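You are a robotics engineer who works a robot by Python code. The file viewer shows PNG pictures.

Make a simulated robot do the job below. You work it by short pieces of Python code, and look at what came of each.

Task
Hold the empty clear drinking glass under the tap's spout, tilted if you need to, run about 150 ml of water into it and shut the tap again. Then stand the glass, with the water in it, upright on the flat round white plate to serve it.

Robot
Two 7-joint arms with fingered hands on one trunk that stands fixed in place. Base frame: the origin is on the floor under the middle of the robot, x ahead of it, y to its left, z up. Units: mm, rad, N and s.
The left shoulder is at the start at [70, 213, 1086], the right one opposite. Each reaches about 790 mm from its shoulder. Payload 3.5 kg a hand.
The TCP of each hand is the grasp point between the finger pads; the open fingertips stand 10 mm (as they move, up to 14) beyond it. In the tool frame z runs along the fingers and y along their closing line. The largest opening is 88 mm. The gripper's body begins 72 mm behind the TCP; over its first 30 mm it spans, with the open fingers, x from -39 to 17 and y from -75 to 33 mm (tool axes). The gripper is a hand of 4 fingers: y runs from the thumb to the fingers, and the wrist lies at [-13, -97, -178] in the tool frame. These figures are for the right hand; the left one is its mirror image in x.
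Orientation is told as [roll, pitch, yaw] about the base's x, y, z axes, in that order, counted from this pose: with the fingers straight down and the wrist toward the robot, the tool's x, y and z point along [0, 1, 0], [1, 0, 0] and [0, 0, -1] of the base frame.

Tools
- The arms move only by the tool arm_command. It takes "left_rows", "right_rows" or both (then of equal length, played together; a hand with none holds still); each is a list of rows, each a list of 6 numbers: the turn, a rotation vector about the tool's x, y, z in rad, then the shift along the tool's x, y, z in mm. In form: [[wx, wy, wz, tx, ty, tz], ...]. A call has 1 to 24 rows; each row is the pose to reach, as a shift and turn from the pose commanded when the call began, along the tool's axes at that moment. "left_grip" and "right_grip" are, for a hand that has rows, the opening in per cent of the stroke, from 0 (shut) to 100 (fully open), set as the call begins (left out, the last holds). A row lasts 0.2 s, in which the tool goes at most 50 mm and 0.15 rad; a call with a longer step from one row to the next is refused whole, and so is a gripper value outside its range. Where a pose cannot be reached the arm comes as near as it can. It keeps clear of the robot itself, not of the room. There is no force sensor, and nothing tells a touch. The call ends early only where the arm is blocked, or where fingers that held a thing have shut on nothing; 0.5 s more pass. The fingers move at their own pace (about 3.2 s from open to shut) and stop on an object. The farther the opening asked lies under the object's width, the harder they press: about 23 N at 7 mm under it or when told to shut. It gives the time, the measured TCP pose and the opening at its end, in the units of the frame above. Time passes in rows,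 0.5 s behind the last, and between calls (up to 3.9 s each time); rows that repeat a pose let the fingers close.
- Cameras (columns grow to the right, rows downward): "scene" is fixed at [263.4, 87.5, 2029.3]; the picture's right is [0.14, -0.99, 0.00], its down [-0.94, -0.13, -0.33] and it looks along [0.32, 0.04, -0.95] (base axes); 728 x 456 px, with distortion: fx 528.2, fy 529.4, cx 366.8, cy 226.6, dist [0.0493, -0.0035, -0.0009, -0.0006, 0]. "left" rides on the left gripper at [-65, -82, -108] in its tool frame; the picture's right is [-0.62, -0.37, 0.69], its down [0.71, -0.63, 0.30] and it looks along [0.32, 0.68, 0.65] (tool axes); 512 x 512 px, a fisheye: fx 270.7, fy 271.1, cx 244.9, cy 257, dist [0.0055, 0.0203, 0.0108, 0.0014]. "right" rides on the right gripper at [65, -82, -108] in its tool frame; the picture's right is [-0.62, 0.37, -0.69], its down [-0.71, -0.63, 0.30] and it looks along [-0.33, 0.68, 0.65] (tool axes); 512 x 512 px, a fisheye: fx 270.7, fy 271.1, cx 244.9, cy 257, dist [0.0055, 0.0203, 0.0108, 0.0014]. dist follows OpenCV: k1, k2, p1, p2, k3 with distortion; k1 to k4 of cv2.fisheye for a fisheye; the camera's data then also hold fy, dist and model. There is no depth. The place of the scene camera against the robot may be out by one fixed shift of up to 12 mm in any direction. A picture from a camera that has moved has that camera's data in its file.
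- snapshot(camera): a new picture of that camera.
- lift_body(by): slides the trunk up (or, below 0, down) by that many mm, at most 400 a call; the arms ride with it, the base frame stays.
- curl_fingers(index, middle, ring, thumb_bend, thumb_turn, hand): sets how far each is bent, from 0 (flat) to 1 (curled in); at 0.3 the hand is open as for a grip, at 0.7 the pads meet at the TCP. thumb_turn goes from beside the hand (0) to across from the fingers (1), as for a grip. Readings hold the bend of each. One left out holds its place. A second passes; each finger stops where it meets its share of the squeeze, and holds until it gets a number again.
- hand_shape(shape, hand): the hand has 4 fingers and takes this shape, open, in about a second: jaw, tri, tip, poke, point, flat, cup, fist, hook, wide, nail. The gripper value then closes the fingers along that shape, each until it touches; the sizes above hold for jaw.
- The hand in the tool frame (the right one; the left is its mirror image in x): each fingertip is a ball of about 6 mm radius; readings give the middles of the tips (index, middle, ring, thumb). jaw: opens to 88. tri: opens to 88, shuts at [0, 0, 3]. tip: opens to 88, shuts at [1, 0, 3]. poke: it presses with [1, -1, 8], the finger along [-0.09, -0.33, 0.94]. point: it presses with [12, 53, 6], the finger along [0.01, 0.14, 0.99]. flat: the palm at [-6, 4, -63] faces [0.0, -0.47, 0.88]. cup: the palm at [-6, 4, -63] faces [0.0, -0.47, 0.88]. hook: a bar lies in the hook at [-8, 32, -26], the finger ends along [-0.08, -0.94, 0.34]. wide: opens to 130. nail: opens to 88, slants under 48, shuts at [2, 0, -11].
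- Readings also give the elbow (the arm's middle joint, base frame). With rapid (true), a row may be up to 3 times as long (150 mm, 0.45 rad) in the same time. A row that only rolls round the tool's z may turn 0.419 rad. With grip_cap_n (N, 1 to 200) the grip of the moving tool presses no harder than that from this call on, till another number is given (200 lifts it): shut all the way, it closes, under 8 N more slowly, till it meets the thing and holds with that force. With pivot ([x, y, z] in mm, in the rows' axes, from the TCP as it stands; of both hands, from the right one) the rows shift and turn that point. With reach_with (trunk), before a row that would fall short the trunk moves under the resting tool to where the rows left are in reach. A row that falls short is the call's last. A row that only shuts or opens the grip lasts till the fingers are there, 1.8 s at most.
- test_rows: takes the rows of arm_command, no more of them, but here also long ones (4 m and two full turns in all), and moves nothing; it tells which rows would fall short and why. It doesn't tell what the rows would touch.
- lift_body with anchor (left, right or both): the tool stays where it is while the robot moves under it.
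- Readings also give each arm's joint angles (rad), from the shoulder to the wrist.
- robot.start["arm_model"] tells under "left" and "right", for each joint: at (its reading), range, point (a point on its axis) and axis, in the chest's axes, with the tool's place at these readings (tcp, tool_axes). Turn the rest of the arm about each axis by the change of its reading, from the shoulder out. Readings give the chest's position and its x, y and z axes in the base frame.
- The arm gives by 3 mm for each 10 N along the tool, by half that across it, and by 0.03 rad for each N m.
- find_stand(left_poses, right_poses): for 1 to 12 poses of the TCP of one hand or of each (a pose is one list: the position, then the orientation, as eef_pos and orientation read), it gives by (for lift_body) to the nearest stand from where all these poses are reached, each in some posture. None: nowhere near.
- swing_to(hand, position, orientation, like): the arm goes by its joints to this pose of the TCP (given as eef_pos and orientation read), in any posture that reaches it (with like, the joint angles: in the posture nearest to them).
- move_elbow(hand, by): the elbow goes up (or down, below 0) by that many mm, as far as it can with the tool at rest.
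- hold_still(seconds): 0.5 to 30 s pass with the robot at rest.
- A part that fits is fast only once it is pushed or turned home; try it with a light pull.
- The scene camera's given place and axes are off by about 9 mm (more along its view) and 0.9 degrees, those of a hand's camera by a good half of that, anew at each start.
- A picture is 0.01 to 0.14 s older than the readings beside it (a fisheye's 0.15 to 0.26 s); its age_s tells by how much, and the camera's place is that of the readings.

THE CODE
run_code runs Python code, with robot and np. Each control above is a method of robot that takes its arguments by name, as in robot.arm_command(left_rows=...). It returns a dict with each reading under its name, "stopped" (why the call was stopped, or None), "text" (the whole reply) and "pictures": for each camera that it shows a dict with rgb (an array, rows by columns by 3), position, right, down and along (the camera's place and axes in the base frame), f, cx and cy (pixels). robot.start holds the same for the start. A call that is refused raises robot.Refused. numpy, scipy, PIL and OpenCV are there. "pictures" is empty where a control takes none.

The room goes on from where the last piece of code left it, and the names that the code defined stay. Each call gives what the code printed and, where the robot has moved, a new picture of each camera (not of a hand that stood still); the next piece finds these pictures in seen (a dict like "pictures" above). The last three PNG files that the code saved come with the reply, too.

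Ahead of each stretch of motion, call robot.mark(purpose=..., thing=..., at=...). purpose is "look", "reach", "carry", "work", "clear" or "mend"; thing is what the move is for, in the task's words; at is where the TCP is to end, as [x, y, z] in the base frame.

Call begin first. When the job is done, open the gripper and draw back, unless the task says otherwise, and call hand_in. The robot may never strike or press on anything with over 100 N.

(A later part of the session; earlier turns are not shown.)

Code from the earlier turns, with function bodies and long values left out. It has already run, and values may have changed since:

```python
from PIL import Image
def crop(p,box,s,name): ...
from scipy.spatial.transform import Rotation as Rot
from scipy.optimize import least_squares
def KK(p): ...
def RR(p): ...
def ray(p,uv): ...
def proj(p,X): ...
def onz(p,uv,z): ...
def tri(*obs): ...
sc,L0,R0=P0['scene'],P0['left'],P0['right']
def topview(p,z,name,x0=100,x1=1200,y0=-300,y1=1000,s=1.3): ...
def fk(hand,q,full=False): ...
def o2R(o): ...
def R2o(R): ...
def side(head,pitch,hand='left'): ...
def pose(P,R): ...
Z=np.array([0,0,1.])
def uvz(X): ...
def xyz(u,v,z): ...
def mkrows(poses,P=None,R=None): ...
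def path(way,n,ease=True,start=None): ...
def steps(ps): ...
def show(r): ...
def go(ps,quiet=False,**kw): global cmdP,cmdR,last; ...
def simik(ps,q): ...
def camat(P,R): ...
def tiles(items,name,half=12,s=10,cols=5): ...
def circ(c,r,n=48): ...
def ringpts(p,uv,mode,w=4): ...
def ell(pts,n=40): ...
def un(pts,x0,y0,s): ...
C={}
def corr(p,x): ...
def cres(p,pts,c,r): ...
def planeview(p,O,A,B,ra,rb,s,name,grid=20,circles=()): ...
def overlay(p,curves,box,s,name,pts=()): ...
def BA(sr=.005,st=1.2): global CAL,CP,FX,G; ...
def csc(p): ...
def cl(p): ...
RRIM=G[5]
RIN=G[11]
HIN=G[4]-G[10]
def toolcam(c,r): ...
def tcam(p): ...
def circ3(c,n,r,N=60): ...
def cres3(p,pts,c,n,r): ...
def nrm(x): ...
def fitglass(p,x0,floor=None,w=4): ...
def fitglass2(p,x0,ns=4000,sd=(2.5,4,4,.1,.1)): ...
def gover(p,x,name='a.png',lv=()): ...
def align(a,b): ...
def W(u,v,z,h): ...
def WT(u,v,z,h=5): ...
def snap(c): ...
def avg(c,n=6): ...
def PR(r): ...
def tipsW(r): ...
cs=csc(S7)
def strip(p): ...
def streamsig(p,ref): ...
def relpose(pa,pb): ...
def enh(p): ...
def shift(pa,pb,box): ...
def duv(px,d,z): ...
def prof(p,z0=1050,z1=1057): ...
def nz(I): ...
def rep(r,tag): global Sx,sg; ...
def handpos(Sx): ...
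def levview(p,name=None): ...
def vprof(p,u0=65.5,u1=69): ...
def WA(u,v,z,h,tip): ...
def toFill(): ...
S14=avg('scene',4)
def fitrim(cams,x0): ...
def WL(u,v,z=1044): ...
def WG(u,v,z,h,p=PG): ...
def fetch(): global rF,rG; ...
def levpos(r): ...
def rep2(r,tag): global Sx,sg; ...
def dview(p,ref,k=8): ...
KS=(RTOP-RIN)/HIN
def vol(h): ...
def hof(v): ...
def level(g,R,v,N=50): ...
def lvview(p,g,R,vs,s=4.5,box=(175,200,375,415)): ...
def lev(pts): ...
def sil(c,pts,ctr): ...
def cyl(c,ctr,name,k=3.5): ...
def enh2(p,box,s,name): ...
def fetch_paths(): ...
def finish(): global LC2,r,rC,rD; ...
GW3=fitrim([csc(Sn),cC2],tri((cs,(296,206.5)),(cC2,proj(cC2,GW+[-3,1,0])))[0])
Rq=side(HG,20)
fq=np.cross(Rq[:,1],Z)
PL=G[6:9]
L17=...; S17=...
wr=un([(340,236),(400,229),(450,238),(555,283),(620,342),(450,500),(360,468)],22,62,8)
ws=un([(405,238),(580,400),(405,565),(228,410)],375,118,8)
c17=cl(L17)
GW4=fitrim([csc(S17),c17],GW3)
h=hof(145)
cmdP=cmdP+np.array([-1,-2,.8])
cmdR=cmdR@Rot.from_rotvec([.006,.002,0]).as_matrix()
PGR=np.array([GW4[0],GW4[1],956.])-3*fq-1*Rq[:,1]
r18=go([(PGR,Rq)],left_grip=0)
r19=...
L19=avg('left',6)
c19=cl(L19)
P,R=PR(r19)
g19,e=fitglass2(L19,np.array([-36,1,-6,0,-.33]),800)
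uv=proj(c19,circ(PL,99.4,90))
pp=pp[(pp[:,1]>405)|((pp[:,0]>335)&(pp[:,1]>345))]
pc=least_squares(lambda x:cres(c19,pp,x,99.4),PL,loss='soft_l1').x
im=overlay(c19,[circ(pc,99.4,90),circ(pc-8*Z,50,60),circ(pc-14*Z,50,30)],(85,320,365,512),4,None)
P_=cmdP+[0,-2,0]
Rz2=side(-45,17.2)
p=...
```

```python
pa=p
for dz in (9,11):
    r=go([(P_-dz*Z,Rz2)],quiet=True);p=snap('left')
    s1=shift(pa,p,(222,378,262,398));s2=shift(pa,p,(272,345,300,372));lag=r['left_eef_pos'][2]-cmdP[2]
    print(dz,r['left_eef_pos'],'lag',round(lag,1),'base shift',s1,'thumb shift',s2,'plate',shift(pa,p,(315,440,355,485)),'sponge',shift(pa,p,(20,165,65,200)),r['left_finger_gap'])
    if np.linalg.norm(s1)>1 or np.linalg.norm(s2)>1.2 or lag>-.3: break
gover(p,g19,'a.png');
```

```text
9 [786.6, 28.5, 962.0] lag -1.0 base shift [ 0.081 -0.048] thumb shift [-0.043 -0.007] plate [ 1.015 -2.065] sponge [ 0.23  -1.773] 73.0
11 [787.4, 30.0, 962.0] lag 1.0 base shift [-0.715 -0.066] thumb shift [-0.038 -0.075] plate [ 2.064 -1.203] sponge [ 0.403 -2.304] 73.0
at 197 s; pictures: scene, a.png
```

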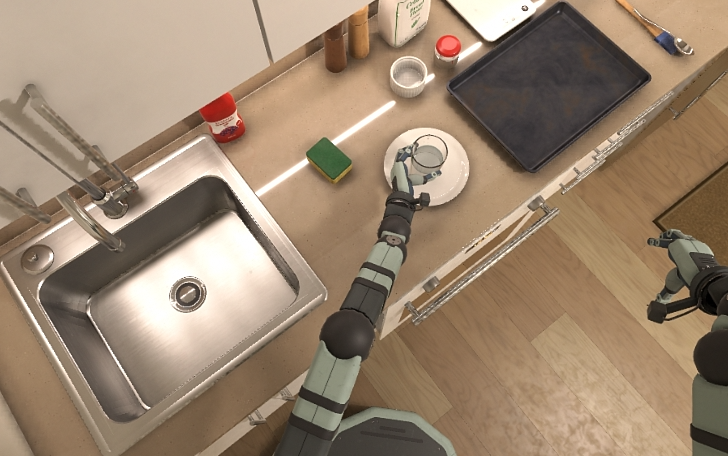

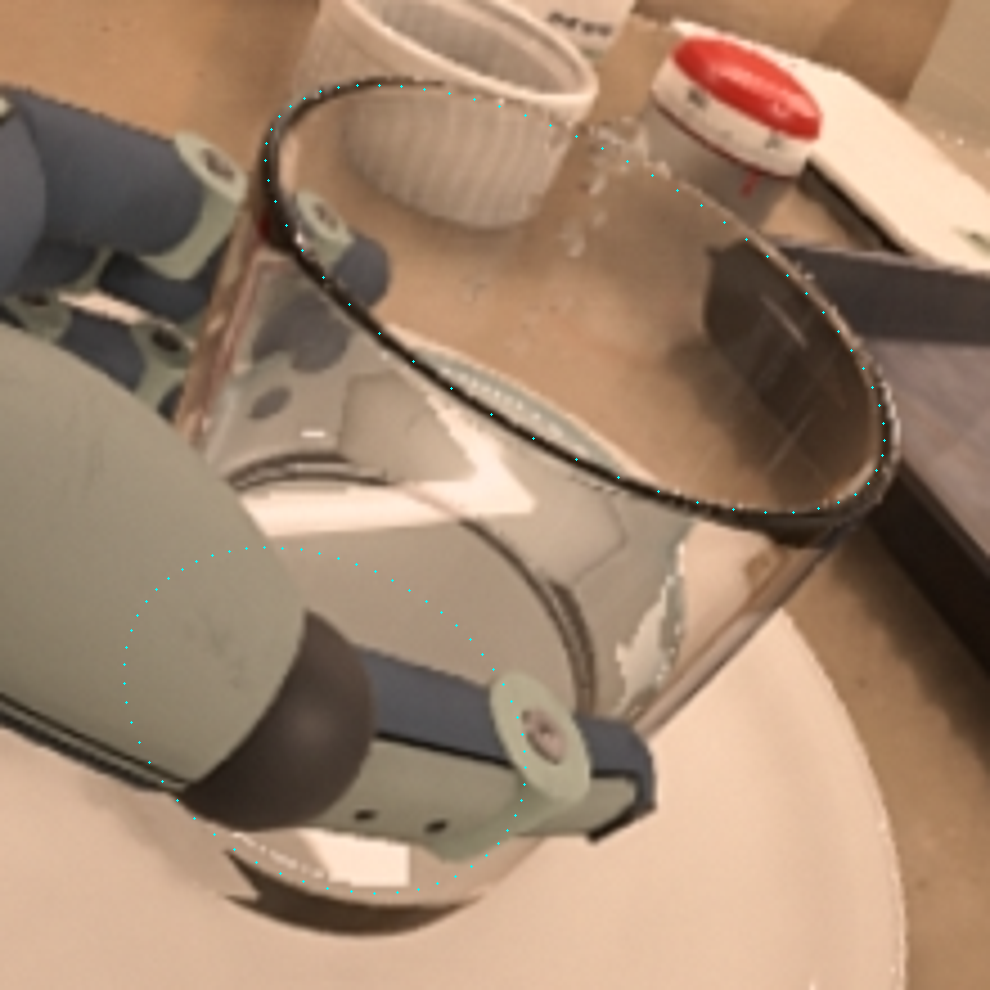

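```python
fz=np.cross(Rz2[:,1],Z);P0_=cmdP+2*Z;PE=P0_-170*fz+90*Z
robot.mark(purpose='clear',thing='glass with water, standing on the plate',at=PE.round().tolist())
st=(P0_,Rz2)
ps=[(cmdP+1*Z,Rz2)]+[st]*3+path([(P0_-40*fz+8*Z,Rz2),(PE,Rz2)],9,start=st)
print(steps(ps),robot.test_rows(left_rows=mkrows(ps))['text'][:30])
rE=go(ps,left_grip=85)
LE=avg('left',6);Sf=[snap('scene') for i in range(8)];SE=dict(Sf[0]);SE['rgb']=np.mean([np.array(s_['rgb'],float) for s_ in Sf],0)
print('stream',[streamsig(s_,S14).round(3)[0] for s_ in Sf]);print(vprof(SE))
cE=cl(LE);GE=fitrim([csc(SE),cE],[792,27,998.5]);print(GE,PL)
h=hof(143);uv=proj(cE,GE-45*Z).astype(int);overlay(cE,[circ(GE,RRIM,50),circ(GE-(HIN-h)*Z,RIN+KS*h,50)],(uv[0]-100,uv[1]-90,uv[0]+100,uv[1]+110),5,'a.png')
d=np.abs(nz(SE['rgb'])-nz(np.array(sc['rgb'],float))).mean(2);Image.fromarray(np.clip(d*6,0,255).astype(np.uint8)).resize((1092,684)).save('b.png')
```

```text
(np.float64(27.258301373850692), 0.0) every row is in reach
left fin
t 200.0 stop None P [667.2, 149.0, 1050.7] err [ 0.442  1.283 -2.3  ] rot err [-0.007  0.001  0.002] gap 110.9 
 bend [0.22, 0.23, 0.21, 0.0, 1.0] tips [[-5.0, 61.0, -5.7], [9.5, 61.7, -3.2], [23.2, 60.3, -6.7], [0.3, -61.3, -4.6]] 
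 q [2.505, -0.066, -0.058, 1.841, -0.173, 0.674, 1.333] elbow [268.8, 198.7, 1304.9] chest [3.4, -0.3, 1085.8]
stream [np.float64(0.01), np.float64(0.012), np.float64(0.008), np.float64(0.011), np.float64(0.01), np.float64(0.009), np.float64(0.009), np.float64(0.011)]
[[101 100  99  97  96  95  95  99 104 108 113 127 152 176 188]
 [ 75  75  74  72  71  69  68  69  71  72  74  86 111 136 148]
 [ 75  75  75  74  74  73  71  70  68  67  65  68  73  77  79]]
[787.976  25.302 998.402] [791.209  25.266 922.127]
at 200 s; pictures: scene, left, a.png, b.png
```

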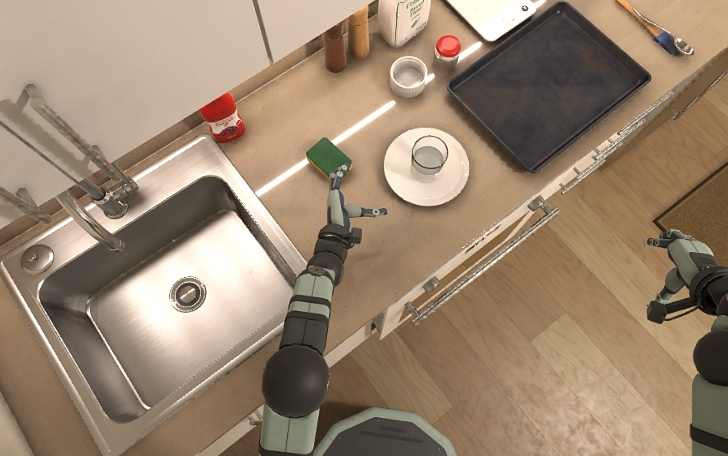

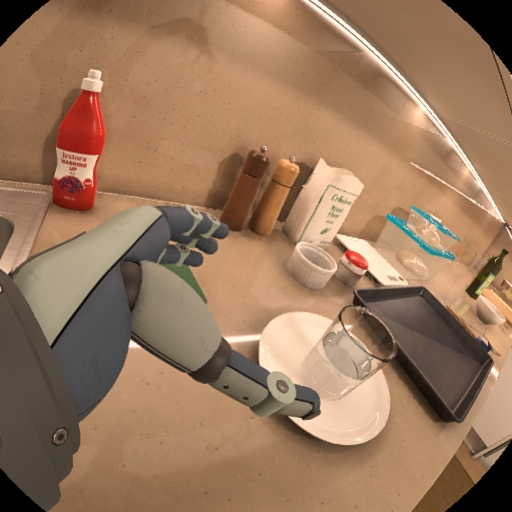

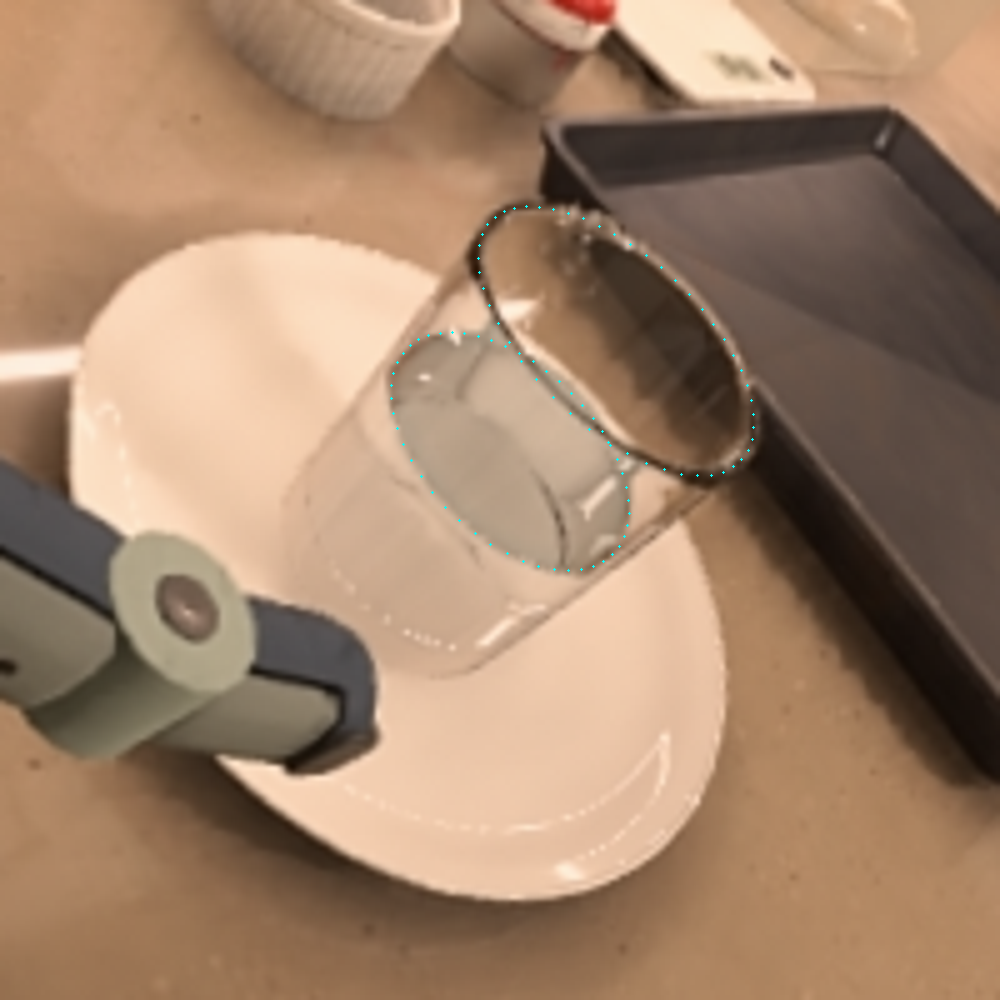

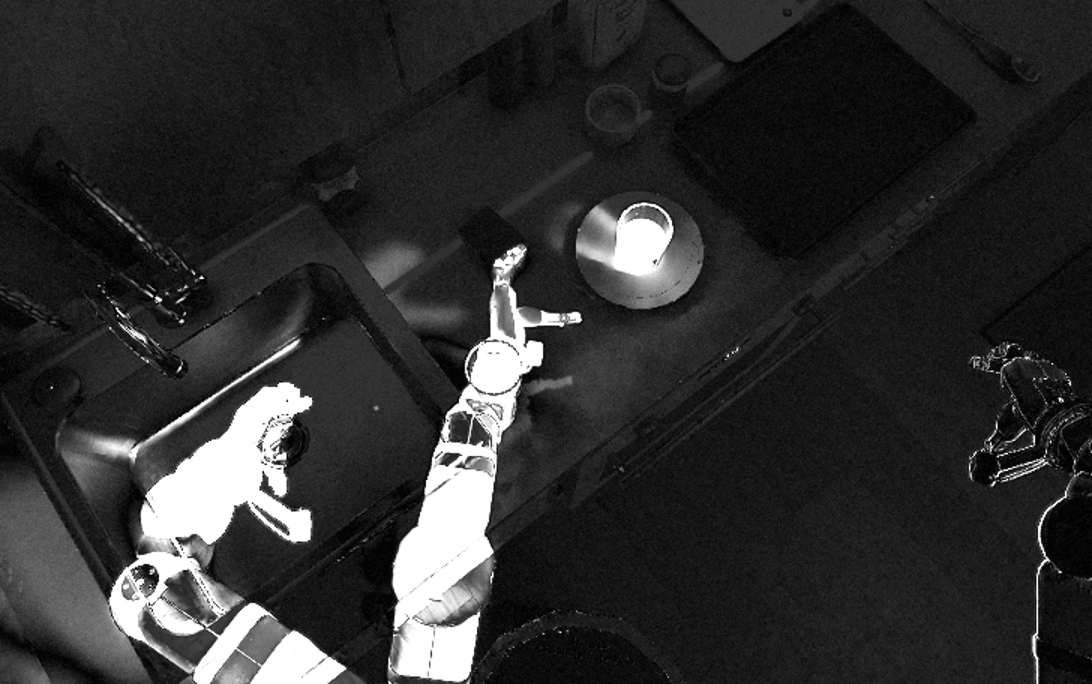

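Request:
hand_in()

```text
Handed in.
```

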